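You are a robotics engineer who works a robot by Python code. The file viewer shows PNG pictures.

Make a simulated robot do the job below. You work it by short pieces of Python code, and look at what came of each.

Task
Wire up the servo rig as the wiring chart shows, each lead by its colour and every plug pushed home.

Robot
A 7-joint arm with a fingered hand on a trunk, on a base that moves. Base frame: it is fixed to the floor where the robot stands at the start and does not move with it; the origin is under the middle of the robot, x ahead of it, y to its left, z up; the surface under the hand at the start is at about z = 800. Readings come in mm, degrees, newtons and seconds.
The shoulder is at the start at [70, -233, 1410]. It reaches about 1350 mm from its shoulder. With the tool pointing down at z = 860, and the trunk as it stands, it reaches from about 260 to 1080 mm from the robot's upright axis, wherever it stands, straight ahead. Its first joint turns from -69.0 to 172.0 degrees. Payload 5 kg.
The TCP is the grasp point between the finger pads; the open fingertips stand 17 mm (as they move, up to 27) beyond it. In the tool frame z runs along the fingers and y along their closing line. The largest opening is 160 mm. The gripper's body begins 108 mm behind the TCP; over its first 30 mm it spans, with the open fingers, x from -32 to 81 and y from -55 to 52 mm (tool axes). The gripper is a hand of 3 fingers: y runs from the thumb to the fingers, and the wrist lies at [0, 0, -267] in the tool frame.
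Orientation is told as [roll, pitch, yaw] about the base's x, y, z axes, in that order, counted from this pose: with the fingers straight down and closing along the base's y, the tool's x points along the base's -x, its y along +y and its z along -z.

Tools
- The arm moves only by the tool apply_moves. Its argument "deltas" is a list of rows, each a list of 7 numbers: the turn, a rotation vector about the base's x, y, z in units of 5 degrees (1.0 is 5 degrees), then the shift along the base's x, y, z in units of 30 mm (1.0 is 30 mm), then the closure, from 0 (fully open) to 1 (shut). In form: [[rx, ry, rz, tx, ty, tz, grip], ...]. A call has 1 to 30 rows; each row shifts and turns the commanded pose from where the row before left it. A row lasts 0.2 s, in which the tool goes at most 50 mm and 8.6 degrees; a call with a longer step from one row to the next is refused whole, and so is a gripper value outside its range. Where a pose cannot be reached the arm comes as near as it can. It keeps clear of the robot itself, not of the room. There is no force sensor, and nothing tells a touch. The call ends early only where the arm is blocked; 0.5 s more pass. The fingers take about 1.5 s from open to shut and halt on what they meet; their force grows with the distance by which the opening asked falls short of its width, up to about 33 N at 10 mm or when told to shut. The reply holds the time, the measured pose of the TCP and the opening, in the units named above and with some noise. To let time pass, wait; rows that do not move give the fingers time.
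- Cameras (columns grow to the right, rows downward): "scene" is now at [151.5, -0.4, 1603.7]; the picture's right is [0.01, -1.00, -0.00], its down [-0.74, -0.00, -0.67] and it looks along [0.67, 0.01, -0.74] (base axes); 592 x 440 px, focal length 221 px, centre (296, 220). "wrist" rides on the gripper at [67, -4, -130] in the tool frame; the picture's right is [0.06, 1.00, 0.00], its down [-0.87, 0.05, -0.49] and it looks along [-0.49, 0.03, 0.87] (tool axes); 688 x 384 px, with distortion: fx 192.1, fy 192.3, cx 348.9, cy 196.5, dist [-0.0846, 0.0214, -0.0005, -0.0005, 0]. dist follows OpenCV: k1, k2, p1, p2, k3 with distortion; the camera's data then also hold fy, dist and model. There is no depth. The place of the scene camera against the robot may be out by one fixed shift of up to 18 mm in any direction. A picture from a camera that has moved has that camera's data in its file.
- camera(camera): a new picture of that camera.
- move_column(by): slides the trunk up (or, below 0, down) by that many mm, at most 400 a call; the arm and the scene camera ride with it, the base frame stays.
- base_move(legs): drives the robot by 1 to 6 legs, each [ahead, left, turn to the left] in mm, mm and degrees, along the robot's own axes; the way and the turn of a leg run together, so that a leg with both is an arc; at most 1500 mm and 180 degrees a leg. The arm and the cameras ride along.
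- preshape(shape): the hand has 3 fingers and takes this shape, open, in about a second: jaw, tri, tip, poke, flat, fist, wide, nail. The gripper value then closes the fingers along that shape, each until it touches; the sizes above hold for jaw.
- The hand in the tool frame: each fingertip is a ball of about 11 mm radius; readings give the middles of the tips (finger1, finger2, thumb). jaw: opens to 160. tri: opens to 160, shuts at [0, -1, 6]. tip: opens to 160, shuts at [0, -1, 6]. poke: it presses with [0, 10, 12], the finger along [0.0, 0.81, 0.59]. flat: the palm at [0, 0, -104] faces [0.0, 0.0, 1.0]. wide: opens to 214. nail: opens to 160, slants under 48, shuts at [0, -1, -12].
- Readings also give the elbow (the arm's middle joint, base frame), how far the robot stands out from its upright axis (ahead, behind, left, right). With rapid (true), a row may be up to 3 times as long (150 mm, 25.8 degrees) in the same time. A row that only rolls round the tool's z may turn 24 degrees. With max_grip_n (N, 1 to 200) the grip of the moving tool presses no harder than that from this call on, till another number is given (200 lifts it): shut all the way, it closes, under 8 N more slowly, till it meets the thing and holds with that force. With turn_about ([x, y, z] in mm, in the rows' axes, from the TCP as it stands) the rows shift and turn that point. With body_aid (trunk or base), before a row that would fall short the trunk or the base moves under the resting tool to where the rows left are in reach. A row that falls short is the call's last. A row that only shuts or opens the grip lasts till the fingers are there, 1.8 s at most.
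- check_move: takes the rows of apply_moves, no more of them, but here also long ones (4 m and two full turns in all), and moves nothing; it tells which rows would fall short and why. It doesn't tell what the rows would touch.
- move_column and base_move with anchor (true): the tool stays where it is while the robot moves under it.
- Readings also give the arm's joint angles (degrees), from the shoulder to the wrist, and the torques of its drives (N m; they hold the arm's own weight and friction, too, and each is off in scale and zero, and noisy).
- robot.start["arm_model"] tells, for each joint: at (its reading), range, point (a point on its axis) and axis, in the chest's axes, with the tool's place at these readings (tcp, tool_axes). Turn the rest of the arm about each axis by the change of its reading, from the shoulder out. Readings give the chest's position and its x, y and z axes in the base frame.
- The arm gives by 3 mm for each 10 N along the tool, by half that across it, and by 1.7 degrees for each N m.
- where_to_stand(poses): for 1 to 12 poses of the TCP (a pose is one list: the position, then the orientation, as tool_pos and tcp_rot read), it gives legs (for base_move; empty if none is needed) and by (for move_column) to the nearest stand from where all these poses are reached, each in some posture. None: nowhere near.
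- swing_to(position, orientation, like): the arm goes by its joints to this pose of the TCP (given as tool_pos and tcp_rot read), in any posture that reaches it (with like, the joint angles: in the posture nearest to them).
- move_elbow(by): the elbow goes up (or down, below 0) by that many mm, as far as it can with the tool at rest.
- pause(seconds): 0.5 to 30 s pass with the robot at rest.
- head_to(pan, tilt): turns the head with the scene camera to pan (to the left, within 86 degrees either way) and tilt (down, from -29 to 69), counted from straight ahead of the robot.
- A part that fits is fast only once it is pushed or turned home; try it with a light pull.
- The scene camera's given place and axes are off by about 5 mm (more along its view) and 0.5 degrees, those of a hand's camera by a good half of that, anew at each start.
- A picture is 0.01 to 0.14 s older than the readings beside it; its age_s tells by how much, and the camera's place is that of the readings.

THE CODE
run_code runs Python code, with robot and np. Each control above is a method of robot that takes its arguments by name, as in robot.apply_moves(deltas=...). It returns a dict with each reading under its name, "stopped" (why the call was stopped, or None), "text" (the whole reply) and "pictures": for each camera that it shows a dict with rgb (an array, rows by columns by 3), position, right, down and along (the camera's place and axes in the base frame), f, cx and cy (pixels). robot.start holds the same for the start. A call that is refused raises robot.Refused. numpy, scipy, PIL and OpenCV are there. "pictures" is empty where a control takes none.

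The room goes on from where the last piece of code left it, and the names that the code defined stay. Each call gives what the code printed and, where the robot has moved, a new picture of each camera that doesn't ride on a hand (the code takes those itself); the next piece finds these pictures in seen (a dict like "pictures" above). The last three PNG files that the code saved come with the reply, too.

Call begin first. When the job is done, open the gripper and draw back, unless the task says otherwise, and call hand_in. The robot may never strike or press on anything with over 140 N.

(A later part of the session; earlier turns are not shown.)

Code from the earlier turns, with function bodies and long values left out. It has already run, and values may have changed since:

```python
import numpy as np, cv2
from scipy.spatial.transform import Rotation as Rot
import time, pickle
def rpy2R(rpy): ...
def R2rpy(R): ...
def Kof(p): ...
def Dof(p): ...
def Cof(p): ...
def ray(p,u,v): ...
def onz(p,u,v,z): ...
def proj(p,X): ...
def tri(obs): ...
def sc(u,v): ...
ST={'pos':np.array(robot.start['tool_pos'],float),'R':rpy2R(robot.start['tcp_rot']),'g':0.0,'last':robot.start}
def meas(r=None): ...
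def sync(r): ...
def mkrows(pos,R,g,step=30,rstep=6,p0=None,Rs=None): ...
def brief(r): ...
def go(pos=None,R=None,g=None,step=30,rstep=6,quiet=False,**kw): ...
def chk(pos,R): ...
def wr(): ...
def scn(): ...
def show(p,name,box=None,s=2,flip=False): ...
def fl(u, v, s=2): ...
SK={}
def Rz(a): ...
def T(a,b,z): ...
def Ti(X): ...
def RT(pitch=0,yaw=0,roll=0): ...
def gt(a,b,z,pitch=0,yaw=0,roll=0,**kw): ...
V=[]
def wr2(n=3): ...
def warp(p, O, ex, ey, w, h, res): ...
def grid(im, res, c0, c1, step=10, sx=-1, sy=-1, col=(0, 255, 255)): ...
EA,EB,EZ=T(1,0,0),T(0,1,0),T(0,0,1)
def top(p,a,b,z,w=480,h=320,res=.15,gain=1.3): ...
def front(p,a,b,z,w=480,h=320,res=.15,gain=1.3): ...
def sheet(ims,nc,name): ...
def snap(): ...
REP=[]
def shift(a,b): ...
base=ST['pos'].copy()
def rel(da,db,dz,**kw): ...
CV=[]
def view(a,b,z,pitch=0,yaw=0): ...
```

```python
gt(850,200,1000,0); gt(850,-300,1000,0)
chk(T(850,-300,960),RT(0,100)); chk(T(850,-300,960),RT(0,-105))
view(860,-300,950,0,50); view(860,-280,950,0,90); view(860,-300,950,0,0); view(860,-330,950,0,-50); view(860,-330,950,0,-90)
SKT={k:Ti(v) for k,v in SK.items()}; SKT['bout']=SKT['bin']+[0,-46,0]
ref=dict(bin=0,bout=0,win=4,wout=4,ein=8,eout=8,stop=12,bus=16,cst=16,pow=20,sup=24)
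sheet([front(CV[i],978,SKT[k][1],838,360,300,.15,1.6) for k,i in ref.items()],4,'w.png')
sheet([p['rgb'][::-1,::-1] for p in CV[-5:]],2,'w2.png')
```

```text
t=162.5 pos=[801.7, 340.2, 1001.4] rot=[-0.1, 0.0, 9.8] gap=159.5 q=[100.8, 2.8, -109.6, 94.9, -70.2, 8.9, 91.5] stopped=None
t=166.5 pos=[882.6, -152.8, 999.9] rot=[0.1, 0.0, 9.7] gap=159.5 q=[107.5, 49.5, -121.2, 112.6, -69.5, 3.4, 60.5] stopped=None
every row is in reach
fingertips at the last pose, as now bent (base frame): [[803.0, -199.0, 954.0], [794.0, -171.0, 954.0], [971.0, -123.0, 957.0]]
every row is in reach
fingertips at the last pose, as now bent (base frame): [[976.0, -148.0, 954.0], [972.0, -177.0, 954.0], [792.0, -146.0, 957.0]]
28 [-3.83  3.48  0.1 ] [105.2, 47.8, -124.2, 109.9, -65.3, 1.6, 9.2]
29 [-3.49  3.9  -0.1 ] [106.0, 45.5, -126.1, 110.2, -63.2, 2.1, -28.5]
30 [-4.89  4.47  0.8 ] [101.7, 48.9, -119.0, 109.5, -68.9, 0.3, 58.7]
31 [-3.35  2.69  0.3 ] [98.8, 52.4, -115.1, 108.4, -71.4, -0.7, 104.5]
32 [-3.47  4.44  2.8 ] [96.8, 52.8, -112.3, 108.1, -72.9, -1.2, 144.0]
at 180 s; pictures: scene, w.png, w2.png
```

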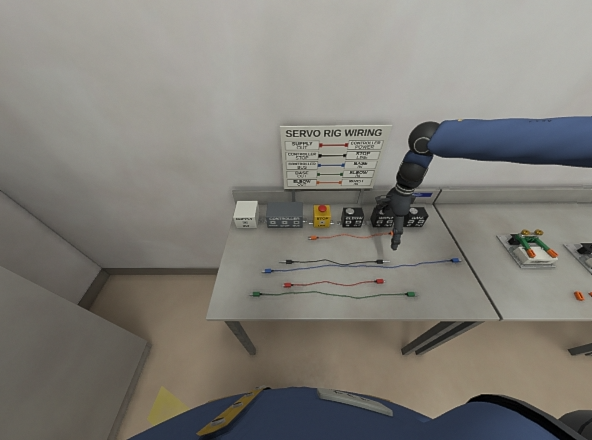

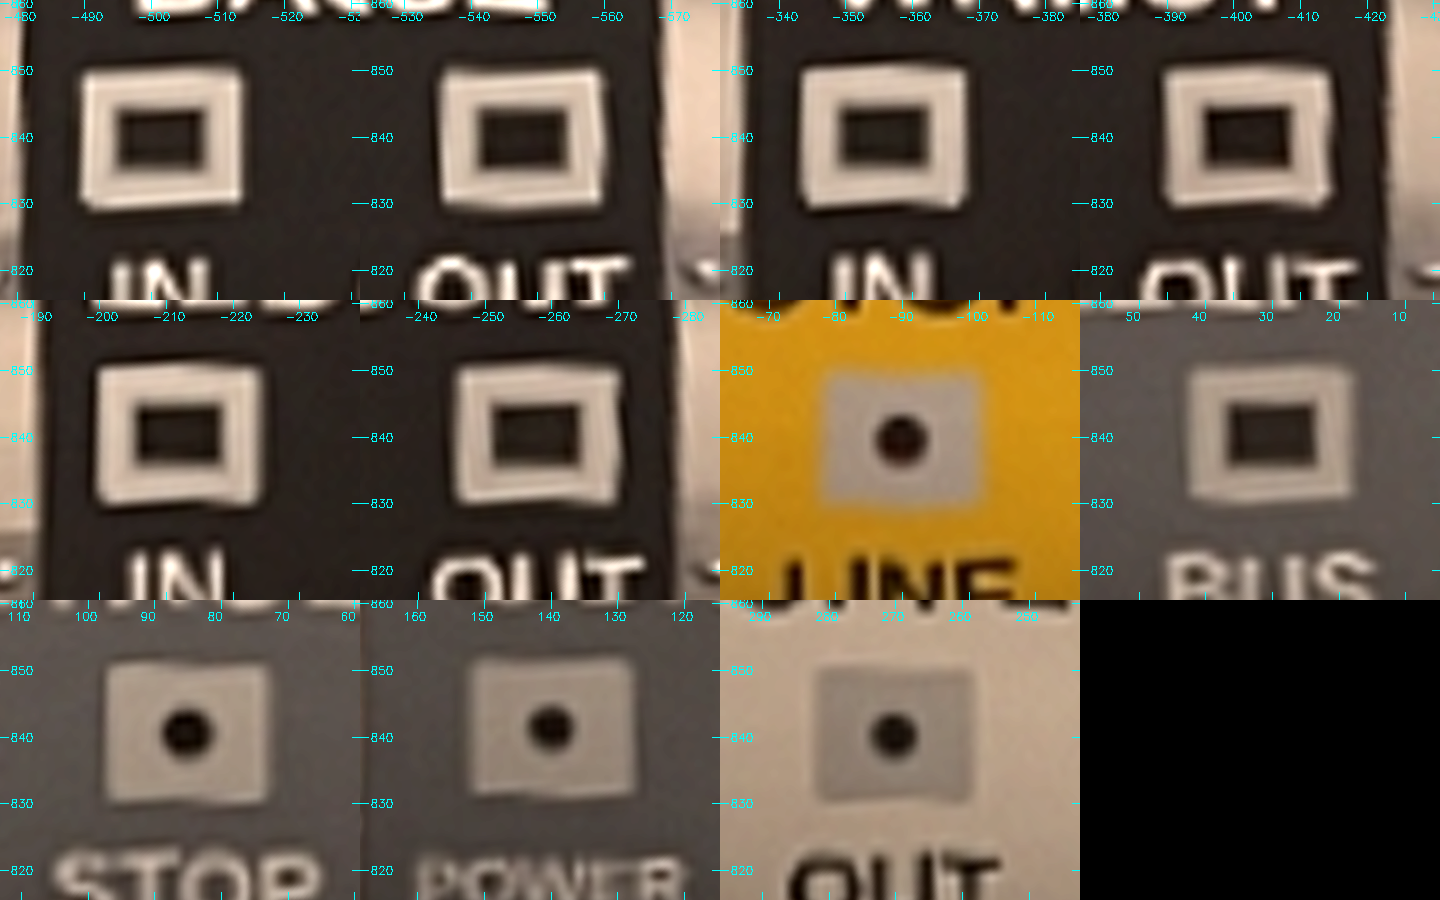

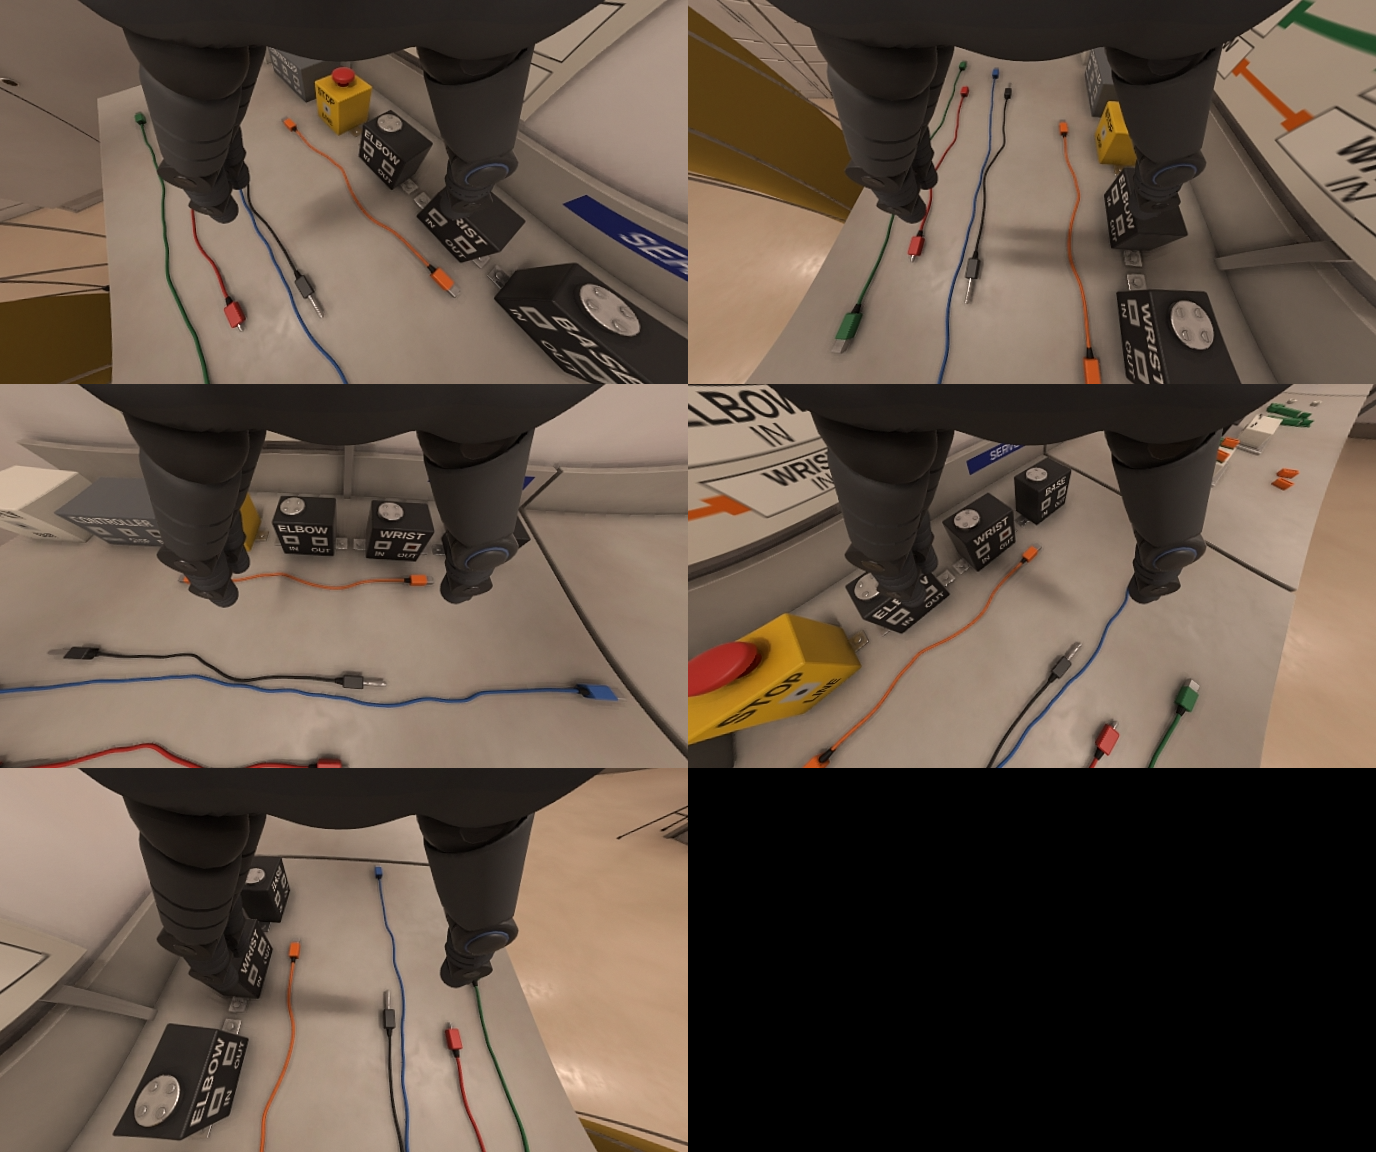

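```python
from scipy.optimize import least_squares
from scipy.ndimage import gaussian_filter
# mask of the open hand
st=np.array([cv2.cvtColor(p['rgb'],cv2.COLOR_RGB2GRAY) for p in CV]).astype(float)
handmask=cv2.dilate((np.percentile(st,90,axis=0)<85).astype(np.uint8),np.ones((7,7)))
RES=.25
def tmpl(kind,w,h,blur=.6):
    i,j=np.meshgrid((np.arange(w)-w/2)*RES,(np.arange(h)-h/2)*RES)
    fr=((abs(i)<12)&(abs(j)<10)).astype(float)
    ho=((abs(i)<6.5)&(abs(j)<4.6)).astype(float) if kind=='r' else (np.hypot(i,j)<3.6).astype(float)
    return fr,ho
def soft(x,s): return .5*(1+np.tanh(x/s))
KIND=dict(bin='r',bout='r',win='r',wout='r',ein='r',eout='r',bus='r',stop='c',cst='c',pow='c',sup='c')
def fitsock(p,k,X,search=8,mask=None):
    w,h=int((30+2*search)/RES),int((26+2*search)/RES)
    im=warp(p,T(*X),-EB,-EZ,w,h,RES).astype(float)
    i,j=np.meshgrid((np.arange(w)-w/2)*RES,(np.arange(h)-h/2)*RES)
    def basis(x,y,s=.9,i=i,j=j):
        fr=soft(12-abs(i-x),s)*soft(10-abs(j-y),s)
        ho=soft(6.5-abs(i-x),s)*soft(4.6-abs(j-y),s) if KIND[k]=='r' else soft(3.6-np.hypot(i-x,j-y),s)
        return fr,ho
    def res(v,x0,y0,sub=1):
        m=(abs(i-x0)<14.5)&(abs(j-y0)<12.5)
        if sub>1: m=m&(np.arange(w)%sub==0)[None]&(np.arange(h)%sub==0)[:,None]
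        fr,ho=basis(v[0],v[1],v[2],i[m],j[m]); A=np.c_[np.ones(m.sum()),fr,ho]; y=im[m]
        c=np.linalg.lstsq(A,y,rcond=None)[0]; return ((y-A@c)/np.sqrt(((y-y.mean(0))**2).sum())).ravel()
    best=min(((np.sum(res([x,y,1.2],x,y,4)**2),x,y) for x in np.arange(-search,search+1,2.) for y in np.arange(-search,search+1,2.)))
    x0,y0=best[1:]
    for it in range(2):
        s=least_squares(res,[x0,y0,1.],args=(x0,y0,2),bounds=([-search-3,-search-3,.4],[search+3,search+3,3])); x0,y0=s.x[:2]
    Y=np.array([X[0],X[1]-x0,X[2]-y0]); return Y,2*s.cost
SKT={k:np.array([978,v[1],840.]) for k,v in SKT.items()}
ALLV=CV+[V[0],V[1],V[2],REP[0]]
OBS=[]
t0=time.time()
for n,p in enumerate(ALLV):
    for k,X in SKT.items():
        c=np.array([T(*(X+[0,i,j])) for i in(-16,0,16) for j in (-14,0,14)])
        if (((c-p['position'])@p['along'])<40).any(): continue
        d=T(*X)-p['position']
        if np.linalg.norm(d)>330 or d@EA/np.linalg.norm(d)<.3: continue
        uv=proj(p,c)
        if (uv<8).any() or (uv[:,0]>680).any() or (uv[:,1]>376).any(): continue
        if handmask[uv[:,1].astype(int),uv[:,0].astype(int)].any(): continue
        Y,e=fitsock(p,k,X,6)
        if e<.25: OBS.append((n,k,proj(p,T(*Y))[0],Y,e))
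print(len(OBS),time.time()-t0)
for k in SKT: print(k,[(n,round(Y[1],1),round(Y[2],1)) for n,kk,uv,Y,e in OBS if kk==k])
```

```text
107 4.909687280654907
sup [(19, np.float64(269.2), np.float64(840.5)), (22, np.float64(269.2), np.float64(840.9)), (24, np.float64(270.3), np.float64(840.0)), (25, np.float64(270.0), np.float64(840.4)), (26, np.float64(270.1), np.float64(842.1)), (27, np.float64(269.6), np.float64(840.4))]
pow [(16, np.float64(139.8), np.float64(840.8)), (17, np.float64(140.1), np.float64(841.7)), (18, np.float64(139.4), np.float64(841.5)), (20, np.float64(139.9), np.float64(841.4)), (21, np.float64(140.3), np.float64(841.1)), (22, np.float64(140.0), np.float64(840.8)), (23, np.float64(140.1), np.float64(840.9)), (27, np.float64(139.4), np.float64(839.9))]
cst [(14, np.float64(83.2), np.float64(841.9)), (15, np.float64(85.6), np.float64(841.4)), (16, np.float64(85.1), np.float64(840.6)), (17, np.float64(85.3), np.float64(841.3)), (18, np.float64(84.5), np.float64(841.3)), (19, np.float64(84.8), np.float64(839.7)), (20, np.float64(85.1), np.float64(841.2)), (21, np.float64(85.7), np.float64(841.0)), (22, np.float64(85.2), np.float64(840.7)), (23, np.float64(85.0), np.float64(840.6)), (26, np.float64(86.7), np.float64(841.9)), (27, np.float64(84.1), np.float64(839.5))]
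bus [(14, np.float64(28.9), np.float64(841.6)), (16, np.float64(30.2), np.float64(840.4)), (17, np.float64(30.3), np.float64(840.9)), (18, np.float64(29.8), np.float64(841.1)), (19, np.float64(29.6), np.float64(839.3)), (20, np.float64(30.2), np.float64(841.1)), (23, np.float64(29.8), np.float64(840.3)), (25, np.float64(30.5), np.float64(839.6))]
stop [(10, np.float64(-89.9), np.float64(838.7)), (12, np.float64(-89.9), np.float64(839.5)), (13, np.float64(-90.3), np.float64(841.1)), (14, np.float64(-90.1), np.float64(841.3)), (15, np.float64(-89.1), np.float64(840.6)), (18, np.float64(-90.2), np.float64(840.6)), (19, np.float64(-91.2), np.float64(838.4)), (20, np.float64(-90.0), np.float64(840.8)), (21, np.float64(-88.9), np.float64(840.0)), (22, np.float64(-90.4), np.float64(839.9))]
ein [(6, np.float64(-211.4), np.float64(838.7)), (7, np.float64(-211.0), np.float64(838.7)), (8, np.float64(-211.8), np.float64(840.5)), (9, np.float64(-210.5), np.float64(838.1)), (10, np.float64(-212.6), np.float64(838.4)), (11, np.float64(-211.3), np.float64(838.8)), (15, np.float64(-211.6), np.float64(840.1)), (28, np.float64(-214.3), np.float64(841.3)), (29, np.float64(-211.3), np.float64(840.6)), (30, np.float64(-210.1), np.float64(836.5)), (32, np.float64(-210.0), np.float64(839.7)), (33, np.float64(-211.6), np.float64(839.0)), (36, np.float64(-212.8), np.float64(839.2))]
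eout [(6, np.float64(-257.4), np.float64(838.5)), (8, np.float64(-257.8), np.float64(840.4)), (9, np.float64(-257.4), np.float64(837.8)), (10, np.float64(-259.0), np.float64(838.3)), (11, np.float64(-257.8), np.float64(838.5)), (14, np.float64(-257.7), np.float64(841.1)), (15, np.float64(-258.0), np.float64(840.0)), (28, np.float64(-259.9), np.float64(841.0)), (29, np.float64(-257.0), np.float64(840.3)), (30, np.float64(-256.8), np.float64(836.1)), (32, np.float64(-256.4), np.float64(839.0)), (33, np.float64(-257.7), np.float64(838.9)), (36, np.float64(-259.3), np.float64(838.9))]
win [(2, np.float64(-355.2), np.float64(838.7)), (3, np.float64(-354.4), np.float64(838.0)), (4, np.float64(-355.7), np.float64(840.2)), (5, np.float64(-356.8), np.float64(839.0)), (6, np.float64(-356.6), np.float64(838.2)), (7, np.float64(-357.2), np.float64(838.0)), (11, np.float64(-357.9), np.float64(837.9)), (29, np.float64(-356.1), np.float64(839.9)), (30, np.float64(-357.2), np.float64(835.7)), (31, np.float64(-356.6), np.float64(834.5)), (32, np.float64(-356.9), np.float64(837.2)), (34, np.float64(-356.1), np.float64(838.4))]
wout [(2, np.float64(-401.4), np.float64(838.6)), (4, np.float64(-402.1), np.float64(840.1)), (5, np.float64(-403.0), np.float64(838.7)), (6, np.float64(-402.9), np.float64(838.1)), (7, np.float64(-403.7), np.float64(837.8)), (10, np.float64(-405.9), np.float64(837.7)), (11, np.float64(-404.7), np.float64(837.7)), (28, np.float64(-404.8), np.float64(840.2)), (30, np.float64(-404.2), np.float64(835.3)), (31, np.float64(-403.7), np.float64(834.1)), (32, np.float64(-403.8), np.float64(836.7)), (34, np.float64(-402.8), np.float64(838.0)), (35, np.float64(-402.9), np.float64(838.1))]
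bin [(0, np.float64(-501.5), np.float64(839.8)), (1, np.float64(-500.7), np.float64(838.0)), (2, np.float64(-501.3), np.float64(838.3)), (3, np.float64(-501.4), np.float64(837.0)), (7, np.float64(-504.6), np.float64(837.3)), (28, np.float64(-504.4), np.float64(839.6))]
bout [(0, np.float64(-547.7), np.float64(839.7)), (1, np.float64(-547.6), np.float64(837.8)), (2, np.float64(-547.8), np.float64(838.2)), (3, np.float64(-548.2), np.float64(836.7)), (6, np.float64(-549.4), np.float64(837.6)), (7, np.float64(-551.7), np.float64(837.1))]
at 180 s; pictures: none, as the robot has not moved
```

```python
Cn=Rot.from_matrix([p['tR'].T@Cof(p) for p in CV]).mean().as_matrix()
cn=np.mean([p['tR'].T@(p['position']-p['tp']) for p in CV],0)
print(cn,np.std([p['tR'].T@(p['position']-p['tp']) for p in CV],0),Cn)
names=list(SKT)
def camc(p,x,dp=np.zeros(3),dr=np.zeros(3)):
    C=Rot.from_rotvec(dr,degrees=True).as_matrix()@Cof(p); tR=C@Cn.T
    tp=np.array(p['position'])-Cof(p)@Cn.T@cn+dp
    C2=C@Rot.from_rotvec(x[:3],degrees=True).as_matrix()
    q=dict(p); q['position']=tp+tR@(cn+x[3:6]); q['right'],q['down'],q['along']=C2.T; q['tp']=tp;q['tR']=tR
    q['cx']=p['cx']+x[6]; q['cy']=p['cy']+x[7]
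    return q
N=len(ALLV)
def resid(x):
    S=x[8:8+33].reshape(11,3); D=x[41:].reshape(N,6)
    cams=[camc(ALLV[n],x[:8],D[n,:3],D[n,3:]) for n in range(N)]
    r=[(proj(cams[n],T(*S[names.index(k)]))[0]-uv)/.15 for n,k,uv,Y,e in OBS]
    return np.r_[np.concatenate(r),(D[:,:3]/.6).ravel(),(D[:,3:]/.08).ravel(),x[:3]/.4,x[3:6]/3,x[6:8]/.4]
x0=np.r_[np.zeros(8),np.array([SKT[k] for k in names]).ravel(),np.zeros(N*6)]
t0=time.time()
s=least_squares(resid,x0,loss='soft_l1',f_scale=2,max_nfev=15); print(time.time()-t0,s.cost)
cov=np.linalg.inv(s.jac.T@s.jac); sd=np.sqrt(np.diag(cov))
XC=s.x[:8].copy(); print(XC,sd[:8])
SB={k:s.x[8+3*i:11+3*i].copy() for i,k in enumerate(names)}
for i,k in enumerate(names): print(k,SB[k],sd[8+3*i:11+3*i])
D=s.x[41:].reshape(N,6); print(D.std(0)); print(np.std(resid(s.x)[:2*len(OBS)])*.15)
```

```text
[  66.15   -4.3  -129.26] [0.82 0.8  0.7 ] [[ 0.06 -0.87 -0.49]
 [ 1.    0.05  0.03]
 [-0.   -0.49  0.87]]
16.573634386062622 42.47461764541288
[-0.25 -0.06  0.01  0.34  0.44  0.27 -0.4  -0.09] [0.09 0.06 0.04 0.44 0.56 0.76 0.36 0.33]
sup [979.43 270.68 840.69] [0.61 0.42 0.86]
pow [978.84 140.84 841.03] [0.46 0.37 0.78]
cst [978.8   85.85 840.82] [0.42 0.36 0.76]
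bus [978.6   30.83 840.71] [0.42 0.37 0.76]
stop [978.01 -89.06 840.63] [0.39 0.36 0.77]
ein [ 977.66 -211.05  840.51] [0.35 0.34 0.79]
eout [ 977.38 -257.12  840.56] [0.34 0.33 0.79]
win [ 976.79 -356.06  840.66] [0.34 0.33 0.8 ]
wout [ 976.57 -402.08  840.64] [0.37 0.34 0.8 ]
bin [ 976.22 -501.11  840.5 ] [0.5  0.38 0.84]
bout [ 976.04 -547.11  840.49] [0.59 0.43 0.87]
[0.5  0.46 0.44 0.02 0.03 0.02]
0.03539995479533109
at 180 s; pictures: none, as the robot has not moved
```

```python
SW={k:T(*v) for k,v in SB.items()}
YAW=9.4-np.degrees(np.polyfit([v[1] for v in SB.values()],[v[0] for v in SB.values()],1)[0]); TR=Rz(YAW); EA,EB,EZ=T(1,0,0),T(0,1,0),T(0,0,1)
SB={k:Ti(v) for k,v in SW.items()}; print(YAW,SB)
AF=np.mean([v[0] for v in SB.values()]); ZS=np.mean([v[2] for v in SB.values()])
for k in SB: SB[k][0]=AF; SB[k][2]=ZS
CC=[camc(ALLV[n],XC,D[n,:3],D[n,3:]) for n in range(N)]
# box bottom edges give the table height
sheet([front(CC[i],AF,b,z,480,300,.15,1.8) for i,b,z in [(0,-495,815),(4,-350,815),(8,-205,815),(12,-75,815),(16,40,815),(24,290,815),(8,-205,875),(12,-75,885),(16,40,875)]],3,'w.png')
sheet([top(CC[i],a,b,812,360,260,.18) for a,b,ii in [(935,-418,(5,6,7,28,30,31,32,1)),(912,-45,(12,13,14,15,16,17,18,10))] for i in ii],4,'w2.png')
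```

```text
9.15759233252758 {'sup': array([978.28, 274.82, 840.69]), 'pow': array([978.24, 144.98, 841.03]), 'cst': array([978.43,  89.99, 840.82]), 'bus': array([978.46,  34.97, 840.71]), 'stop': array([978.38, -84.92, 840.63]), 'ein': array([ 978.54, -206.91,  840.51]), 'eout': array([ 978.46, -252.98,  840.56]), 'win': array([ 978.29, -351.92,  840.66]), 'wout': array([ 978.27, -397.95,  840.64]), 'bin': array([ 978.34, -496.97,  840.5 ]), 'bout': array([ 978.34, -542.97,  840.49])}
at 180 s; pictures: w.png, w2.png
```

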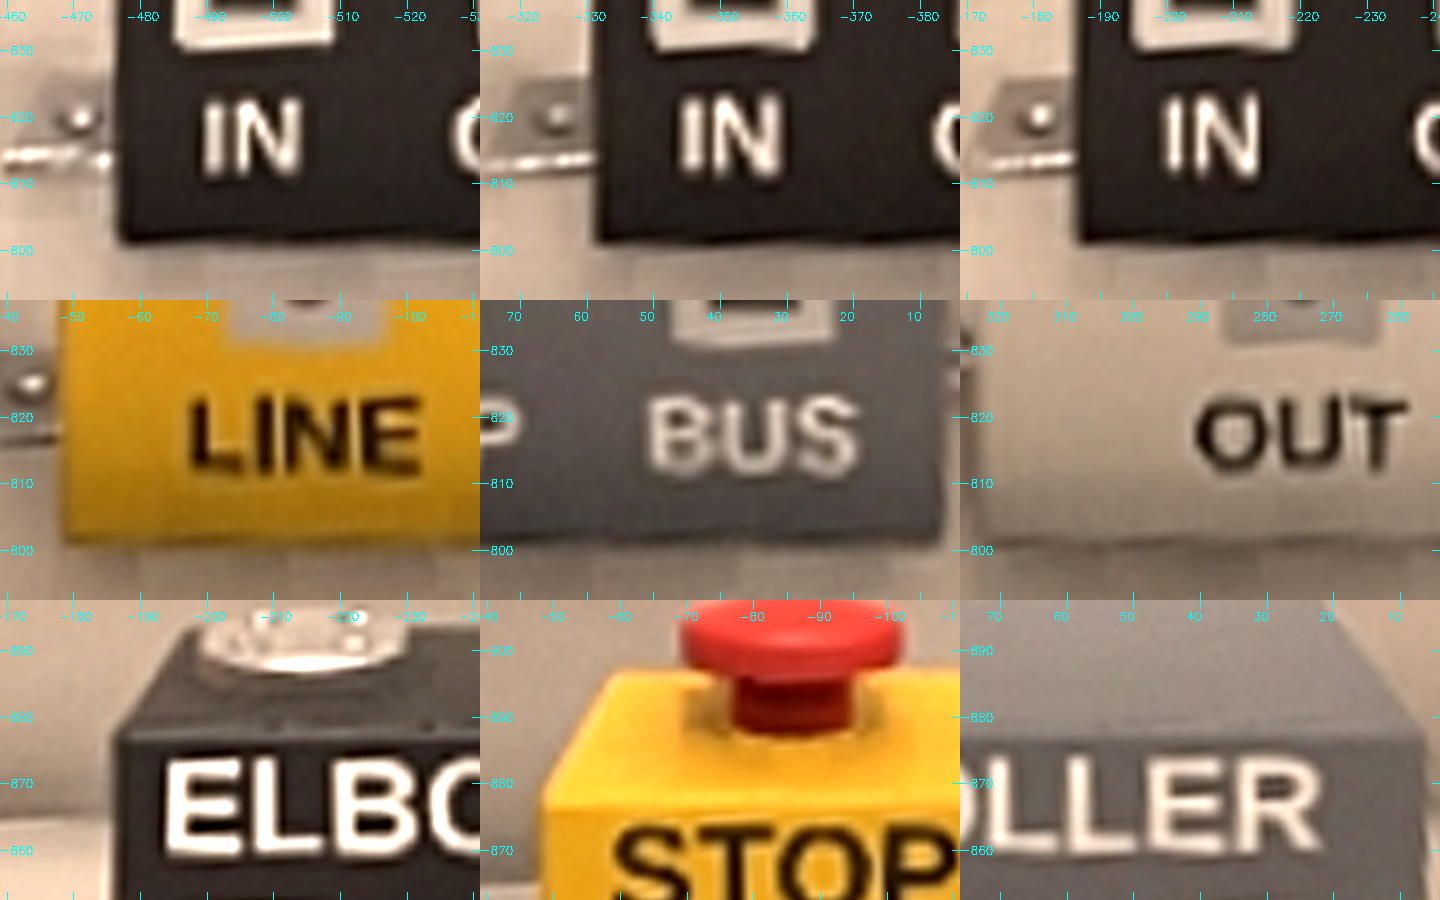

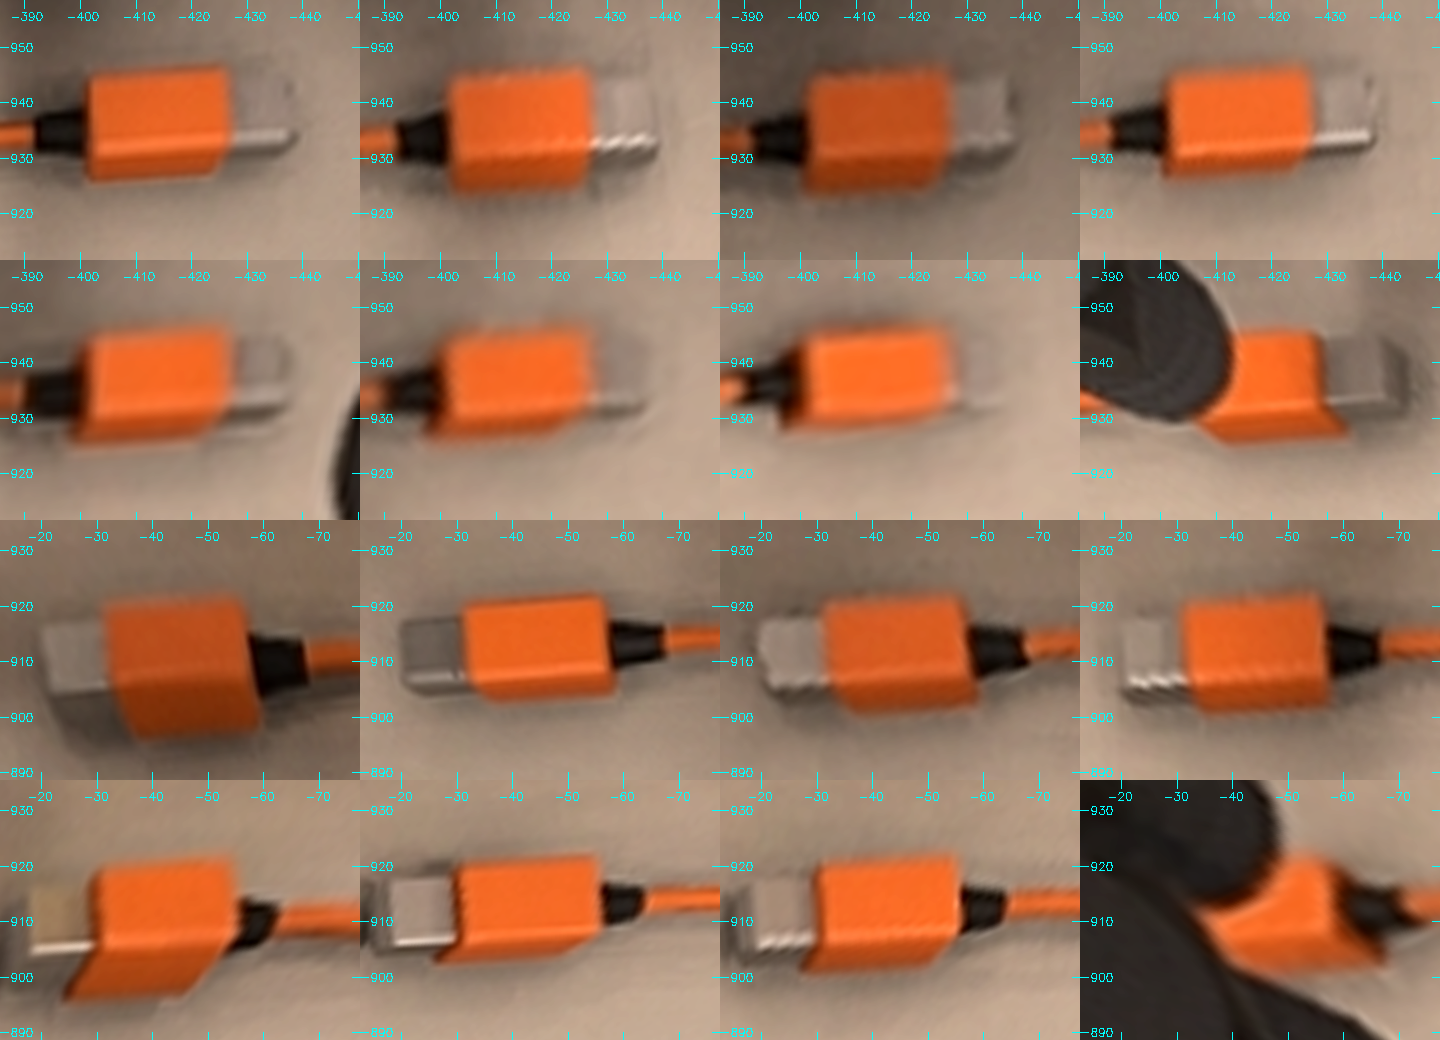

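```python
ZT=800.7
DIM=dict(o=dict(L=25,W=14,H=12,Ln=12,wn=12,hn=8,rn=0),k=dict(L=25,W=13,H=13,Ln=30,wn=0,hn=0,rn=3.2),r=dict(L=25,W=14,H=13,Ln=10,wn=0,hn=0,rn=2.75))
def rbox(o,d,lo,hi):
    with np.errstate(divide='ignore',invalid='ignore'):
        t1=(lo-o)/d;t2=(hi-o)/d
    tn=np.minimum(t1,t2);tf=np.maximum(t1,t2).min(-1);ax=tn.argmax(-1);t=tn.max(-1)
    return np.where(t<tf,t,np.inf),ax
def rcone(o,d,x0,x1,r0,r1):
    k=(r1-r0)/(x1-x0); ro=r0+k*(o[0]-x0)
    A=d[...,1]**2+d[...,2]**2-(k*d[...,0])**2;B=o[1]*d[...,1]+o[2]*d[...,2]-ro*k*d[...,0];C=o[1]**2+o[2]**2-ro**2
    q=B*B-A*C; s=np.sqrt(np.maximum(q,0)); t=np.full(A.shape,np.inf)
    for tt in((-B-s)/A,(-B+s)/A):
        x=o[0]+tt*d[...,0]; t=np.where((q>0)&(x>x0)&(x<x1)&(tt<t),tt,t)
    for x,r in((x0,r0),(x1,r1)):
        tt=(x-o[0])/d[...,0]; t=np.where(((o[1]+tt*d[...,1])**2+(o[2]+tt*d[...,2])**2<r*r)&(tt<t),tt,t)
    return t
def rays(p,box,ss):
    u=box[0]+(np.arange((box[2]-box[0])*ss)+.5)/ss-.5; v=box[1]+(np.arange((box[3]-box[1])*ss)+.5)/ss-.5
    U,Vv=np.meshgrid(u,v)
    n=cv2.undistortPointsIter(np.c_[U.ravel(),Vv.ravel()][:,None],Kof(p),Dof(p),None,None,(3,30,1e-8))[:,0]
    return (np.c_[n,np.ones(len(n))]@Cof(p).T).reshape(*U.shape,3)
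def label(p,dw,P,R,m):
    o=R.T@(p['position']-P); d=dw@R
    t,ax=rbox(o,d,np.array([-m['L'],-m['W']/2,-m['H']/2]),np.array([0,m['W']/2,m['H']/2])); lab=np.where(np.isfinite(t),1+ax,0)
    if m['rn']: t2=rcone(o,d,0,m['Ln'],m['rn'],m['rn']); ax=2
    else: t2,ax=rbox(o,d,np.array([0,-m['wn']/2,-m['hn']/2]),np.array([m['Ln'],m['wn']/2,m['hn']/2]))
    lab=np.where(t2<t,4+ax,lab); t=np.minimum(t,t2)
    t2=rcone(o,d,-m['L']-10,-m['L'],3.1,4.5); lab=np.where(t2<t,7,lab); t=np.minimum(t,t2)
    t2=rcone(o,d,-m['L']-25,-m['L']-10,2,2); lab=np.where(t2<t,8,lab)
    return lab
def corners(x0,x1,w,h): return np.array([[x,y*w/2,z*h/2] for x in(x0,x1) for y,z in((1,1),(-1,1),(-1,-1),(1,-1))])
def roi(p,P,R,m,pad=6):
    uv=proj(p,P+corners(-m['L']-12,m['Ln'],m['W'],m['H'])@R.T)
    return (max(0,int(uv[:,0].min()-pad)),max(0,int(uv[:,1].min()-pad)),min(p['rgb'].shape[1],int(uv[:,0].max()+pad)),min(p['rgb'].shape[0],int(uv[:,1].max()+pad)))
class Fit:
    def __init__(s,p,P,R,m,mask=None,ss=4,blur=.55,band=2):
        s.p=p;s.box=b=roi(p,P,R,m);s.ss=ss;s.dw=rays(p,b,ss);s.blur=blur
        s.im=p['rgb'][b[1]:b[3],b[0]:b[2]].astype(float)
        l=label(p,s.dw,P,R,m)[ss//2::ss,ss//2::ss]
        s.m=cv2.dilate(((l>0)&(l<8)).astype(np.uint8),np.ones((2*band+1,)*2))>0
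        if mask is not None: s.m&=mask[b[1]:b[3],b[0]:b[2]]==0
    def res(s,P,R,m):
        l=label(s.p,s.dw,P,R,m);h,w=s.m.shape
        A=np.stack([cv2.GaussianBlur(cv2.resize((l==k).astype(np.float32),(w,h),interpolation=cv2.INTER_AREA),(5,5),s.blur)[s.m] for k in range(9)],1).astype(float)
        y=s.im[s.m]; c=np.linalg.solve(A.T@A+.05*np.eye(9),A.T@y+.05*y.mean(0)); return (y-A@c).ravel()
def gn(f,x,h,it=8,c=12,prior=None):
    x=np.array(x,float);h=np.array(h,float)
    for _ in range(it):
        r=f(x);J=np.stack([(f(x+np.eye(len(x))[i]*h[i])-f(x-np.eye(len(x))[i]*h[i]))/(2*h[i]) for i in range(len(x))],1)
        w=1/(1+(r/c)**2); Hh=J.T@(J*w[:,None]);g=J.T@(w*r)
        if prior is not None: Pm=np.diag(400/np.array(prior[1],float)**2); Hh=Hh+Pm; g=g+Pm@(x-prior[0])
        dx=-np.linalg.solve(Hh+1e-6*np.eye(len(x)),g); x+=np.clip(1.3*dx,-8*h,8*h)
    return x,np.sqrt(np.mean(f(x)**2))
def flat(a,b,yaw,m,zt=None): return T(a,b,(zt or ZT)+m['H']/2),Rz(YAW+yaw)
def overlay(p,P,R,m,s=8,half=(30,30),gain=1.5,extra=None,ctr=None,draw=True):
    c=proj(p,(P+R@[(m['Ln']-m['L']-10)/2,0,0]) if ctr is None else ctr)[0]
    M=np.array([[-s,0,s*half[0]+s*c[0]],[0,-s,s*half[1]+s*c[1]]],float)
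    im=np.clip(cv2.warpAffine(p['rgb'],M,(2*s*half[0],2*s*half[1]),flags=cv2.INTER_CUBIC).astype(float)*gain,0,255).astype(np.uint8)
    def pl(X,col,closed=True):
        uv=proj(p,X)@M[:,:2].T+M[:,2]; cv2.polylines(im,[np.round(uv*16).astype(np.int32)],closed,col,1,cv2.LINE_AA,4)
    def bx(C,col):
        X=P+C@R.T; pl(X[:4],col);pl(X[4:],col)
        for i in range(4): pl(X[[i,i+4]],col)
    if draw:
        bx(corners(-m['L'],0,m['W'],m['H']),(0,255,255))
        if m['rn']:
            t=np.linspace(0,2*np.pi,24)
            for x in(0,m['Ln']): pl(P+np.c_[t*0+x,m['rn']*np.cos(t),m['rn']*np.sin(t)]@R.T,(0,255,0))
        else: bx(corners(0,m['Ln'],m['wn'],m['hn']),(0,255,0))
        for X in (extra or []): pl(X,(255,0,255))
    return im
sets=[([5,6,7,28,30,31,32],[939,-427,-88.]),([12,13,14,15,16,17,18],[913,-32,93.])]
m=dict(DIM['o']); x=np.r_[sets[0][1],sets[1][1],25,14,12,12,12,8,ZT]
keys=['L','W','H','Ln','wn','hn']
for rep in range(2):
    m.update(zip(keys,x[6:12]))
    F=[(j,Fit(CC[i],*flat(*x[3*j:3*j+3],m,x[12]),m,handmask)) for j in(0,1) for i in sets[j][0]]
    def f(x):
        m.update(zip(keys,x[6:12])); return np.concatenate([ff.res(*flat(*x[3*j:3*j+3],m,x[12]),m) for j,ff in F])
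    x,e=gn(f,x,[.2,.2,.7]*2+[.3]*6+[.2],it=5); print(x,e)
sheet([overlay(ff.p,*flat(*x[3*j:3*j+3],m,x[12]),m,6,(30,22)) for j,ff in F],4,'w.png')
```

```text
[ 939.59 -427.04  -86.53  913.58  -31.32   94.01   25.25   14.64   10.27   12.47   12.34    7.76  800.31] 10.008626308217721
[ 939.86 -427.22  -86.18  913.82  -31.16   93.76   25.42   14.66   10.33   12.42   12.6     7.52  800.02] 10.183366508679104
at 180 s; pictures: w.png
```

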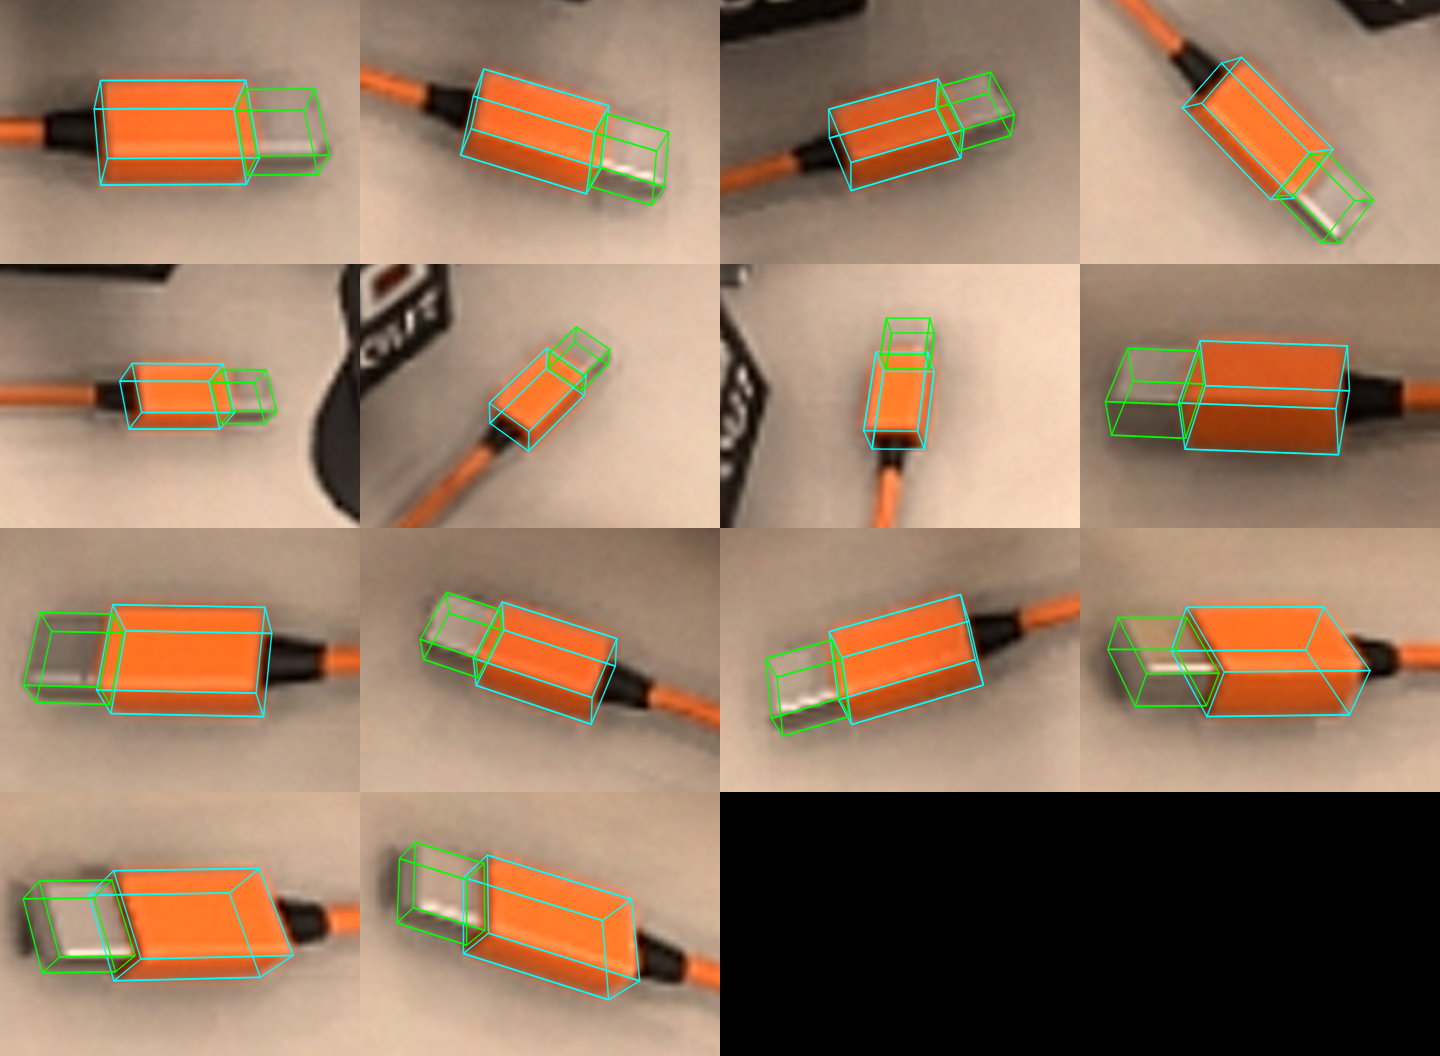

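```python
DIM['o']=dict(L=25.5,W=14.7,H=10.8,Ln=12,wn=12,hn=7.8,rn=0); ZT=800.2
def cam(p): return camc(p,XC)
def resync(k=.8):
    tp,tR=meas(); p=cam(wr()); tp=(tp+p['tp'])/2; tR=p['tR']
    ST['pos']=ST['pos']+k*(tp-ST['pos']); ST['R']=Rot.from_rotvec(k*Rot.from_matrix(tR@ST['R'].T).as_rotvec()).as_matrix()@ST['R']
def mv(X,R=None,pt=(0,0,0),fix=False,**kw):
    R=ST['R'] if R is None else R
    pos=T(*X)-R@np.array(pt,float); kw.setdefault('quiet',True)
    r=go(pos,R,**kw)
    if fix and not r['stopped']: resync(); r=go(pos,R,**kw)
    tp,tR=meas(); print('pt',Ti(tp+tR@np.array(pt,float)),'rot',R2rpy(tR)-[0,0,YAW],'gap',r['finger_gap'],'q',r['joint angles'],r['stopped'] or '')
    return r
TH=np.array([0,-92.2,4.9])
mv([860,-330,960],RT(0,0),fix=True)
Rp=RT(-10,25,6)
mv([950,-414,910],Rp,TH,fix=True)
mv([961,-414,845],Rp,TH,step=15,fix=True)
p=cam(snap()); 
sheet([overlay(p,*flat(939.86,-427.2,-86.2,DIM['o']),DIM['o'],6,(80,60))],1,'w2.png'); show(p,'w.png',flip=True)
```

```text
pt [ 859.13 -328.72  960.7 ] rot [-0.2   0.1   0.04] gap 159.5 q [102.8, 52.1, -119.3, 108.8, -69.6, 1.1, 55.3] 
pt [ 950.34 -412.77  910.63] rot [  5.8  -10.2   25.24] gap 159.5 q [99.8, 55.7, -120.3, 104.2, -55.7, 1.4, 21.8] 
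pt [ 960.67 -415.25  845.41] rot [  6.   -10.    24.64] gap 159.5 q [93.7, 53.4, -120.7, 99.4, -50.8, -0.4, 19.6]
at 189 s; pictures: scene, w2.png, w.png
```

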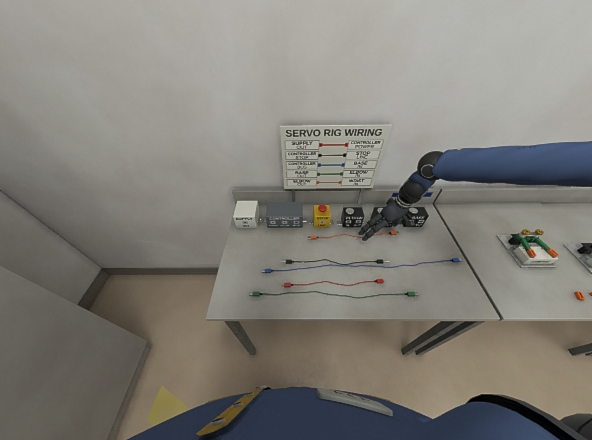

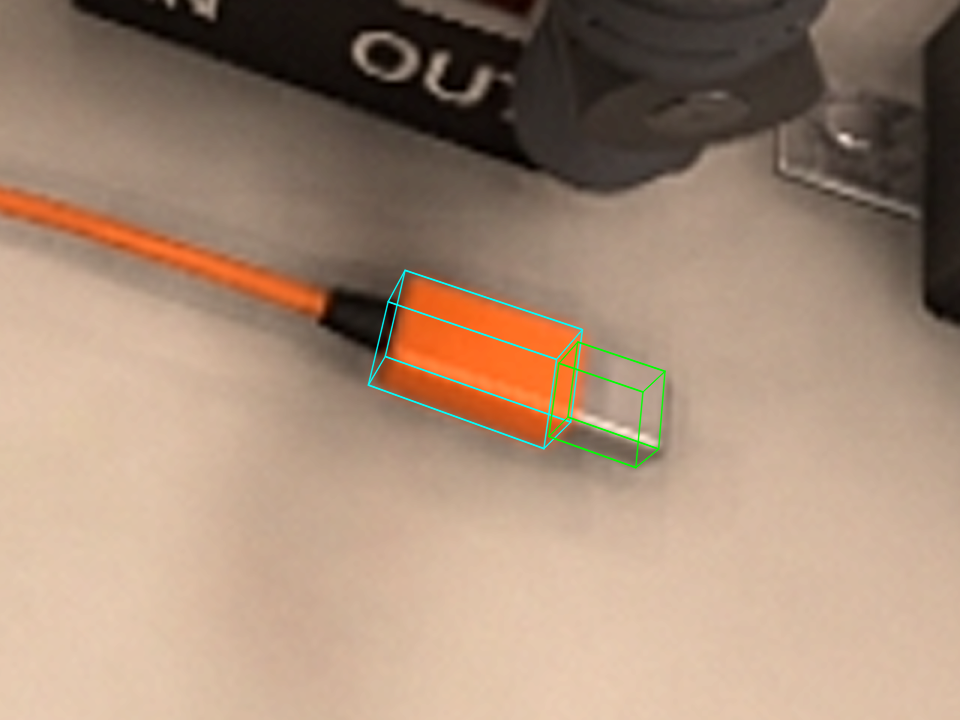

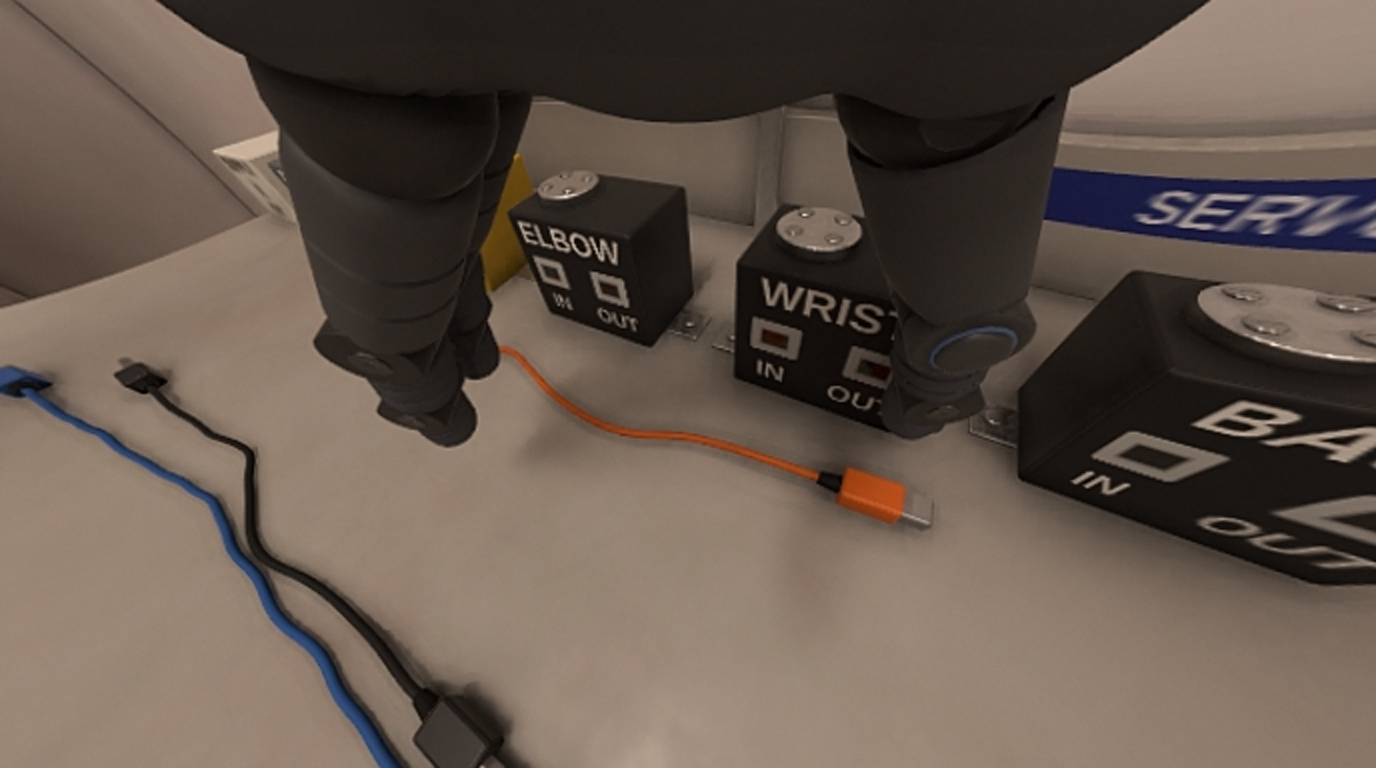

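```python
mv([961,-411,820],Rp,TH,step=8)
for z in [817,815,813,812,811,810,809]:
    r=mv([961,-411,z],Rp,TH,step=8); print('   ',z,Ti(cam(wr())['tp']+Rp@TH),r['joint torques'],r['fingertips'][2])
p=cam(snap()); show(p,'w.png',flip=True)
```

```text
pt [ 959.26 -412.7   820.41] rot [  6.   -10.    24.64] gap 159.5 q [91.0, 52.4, -121.0, 97.7, -48.5, -1.3, 18.8] 
pt [ 959.91 -413.1   816.21] rot [  6.   -10.    24.64] gap 159.5 q [90.7, 52.3, -121.0, 97.5, -48.3, -1.4, 18.7] 
    817 [ 959.67 -412.41  816.7 ] [61.55, 0.79, 15.06, -1.03, 0.8, 0.12, -0.42] [0.0, -91.7, 5.2]
pt [ 959.99 -412.61  814.91] rot [  6.   -10.    24.64] gap 159.5 q [90.6, 52.3, -121.0, 97.4, -48.2, -1.4, 18.6] 
    815 [ 960.61 -412.49  815.01] [61.99, 3.06, 14.96, -0.59, 1.06, 0.42, -0.39] [0.0, -91.7, 5.2]
pt [ 959.49 -412.53  813.11] rot [  6.   -10.    24.64] gap 159.5 q [90.4, 52.2, -120.9, 97.3, -48.1, -1.5, 18.6] 
    813 [ 960.54 -411.08  813.55] [60.87, 1.12, 14.14, -1.83, 1.07, 0.25, -0.45] [0.0, -91.7, 5.2]
pt [ 959.18 -411.97  812.01] rot [  6.   -10.    24.64] gap 159.5 q [90.2, 52.1, -120.9, 97.1, -48.0, -1.5, 18.5] 
    812 [ 960.63 -411.96  811.58] [62.12, 0.92, 14.59, -0.92, 0.95, 0.03, -0.38] [0.0, -91.7, 5.2]
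pt [ 959.18 -411.91  811.67] rot [  5.9  -10.    24.64] gap 159.5 q [90.2, 52.1, -120.9, 97.1, -47.9, -1.6, 18.5] 
    811 [ 960.71 -411.82  811.09] [60.99, 2.0, 14.29, -2.58, 0.86, 0.19, -0.38] [0.0, -91.7, 5.2]
pt [ 959.02 -412.9   810.77] rot [  5.9  -10.    24.64] gap 159.5 q [90.2, 52.1, -120.9, 97.1, -47.9, -1.7, 18.5] 
    810 [ 959.6  -412.28  810.56] [62.57, 0.66, 14.75, -0.14, 0.7, 0.21, -0.6] [0.0, -91.7, 5.2]
pt [ 959.29 -412.73  810.58] rot [  5.7  -10.    24.84] gap 159.5 q [90.1, 52.0, -120.9, 97.1, -47.9, -1.9, 18.6] 
    809 [ 961.41 -412.28  811.8 ] [60.69, 1.8, 14.54, -3.19, 0.71, 0.4, -0.31] [0.0, -91.7, 5.2]
at 194 s; pictures: scene, w.png
```

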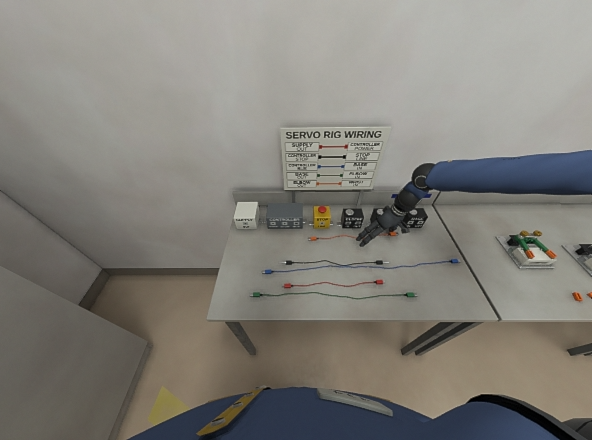

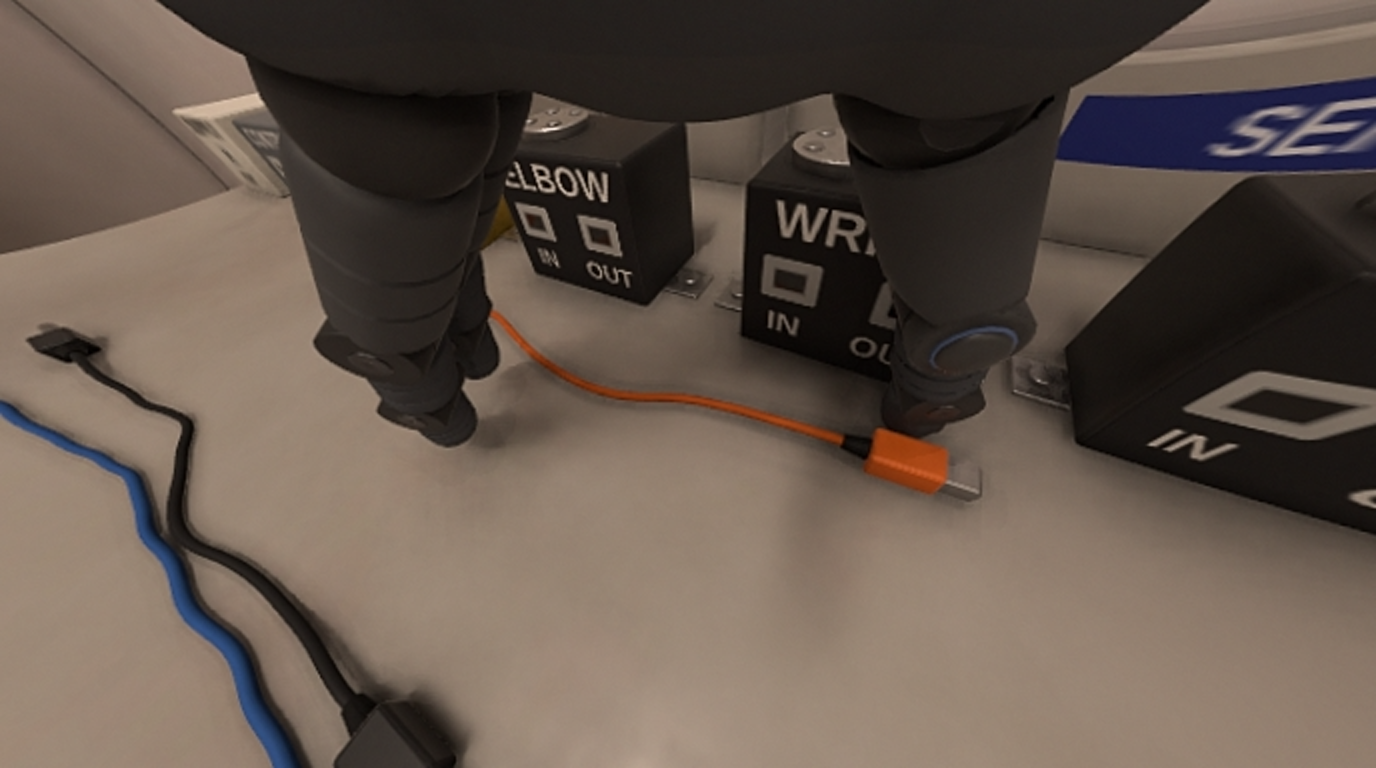

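```python
mv([961,-408,813],Rp,TH,step=8)
ims=[]
for a in [950,938,926]:
    mv([a,-406,812.8],Rp,TH,step=4); p=cam(snap()); ims.append(p['rgb'][::-1,::-1])
sheet(ims,2,'w.png')
```

```text
pt [ 961.08 -410.36  812.95] rot [ 5.9  -9.7  24.94] gap 160.1 q [91.4, 51.9, -121.1, 97.7, -49.0, -1.1, 19.3] 
pt [ 948.97 -405.67  812.65] rot [ 5.9  -9.7  24.94] gap 160.1 q [91.3, 52.6, -121.0, 99.3, -49.1, -2.1, 19.8] 
pt [ 936.09 -407.04  812.65] rot [ 5.9  -9.7  24.94] gap 160.1 q [91.2, 53.6, -120.9, 101.0, -49.2, -3.0, 20.2] 
pt [ 924.53 -407.71  812.15] rot [ 5.9  -9.7  24.94] gap 160.1 q [91.0, 54.5, -120.9, 102.5, -49.3, -4.0, 20.4]
at 198 s; pictures: scene, w.png
```

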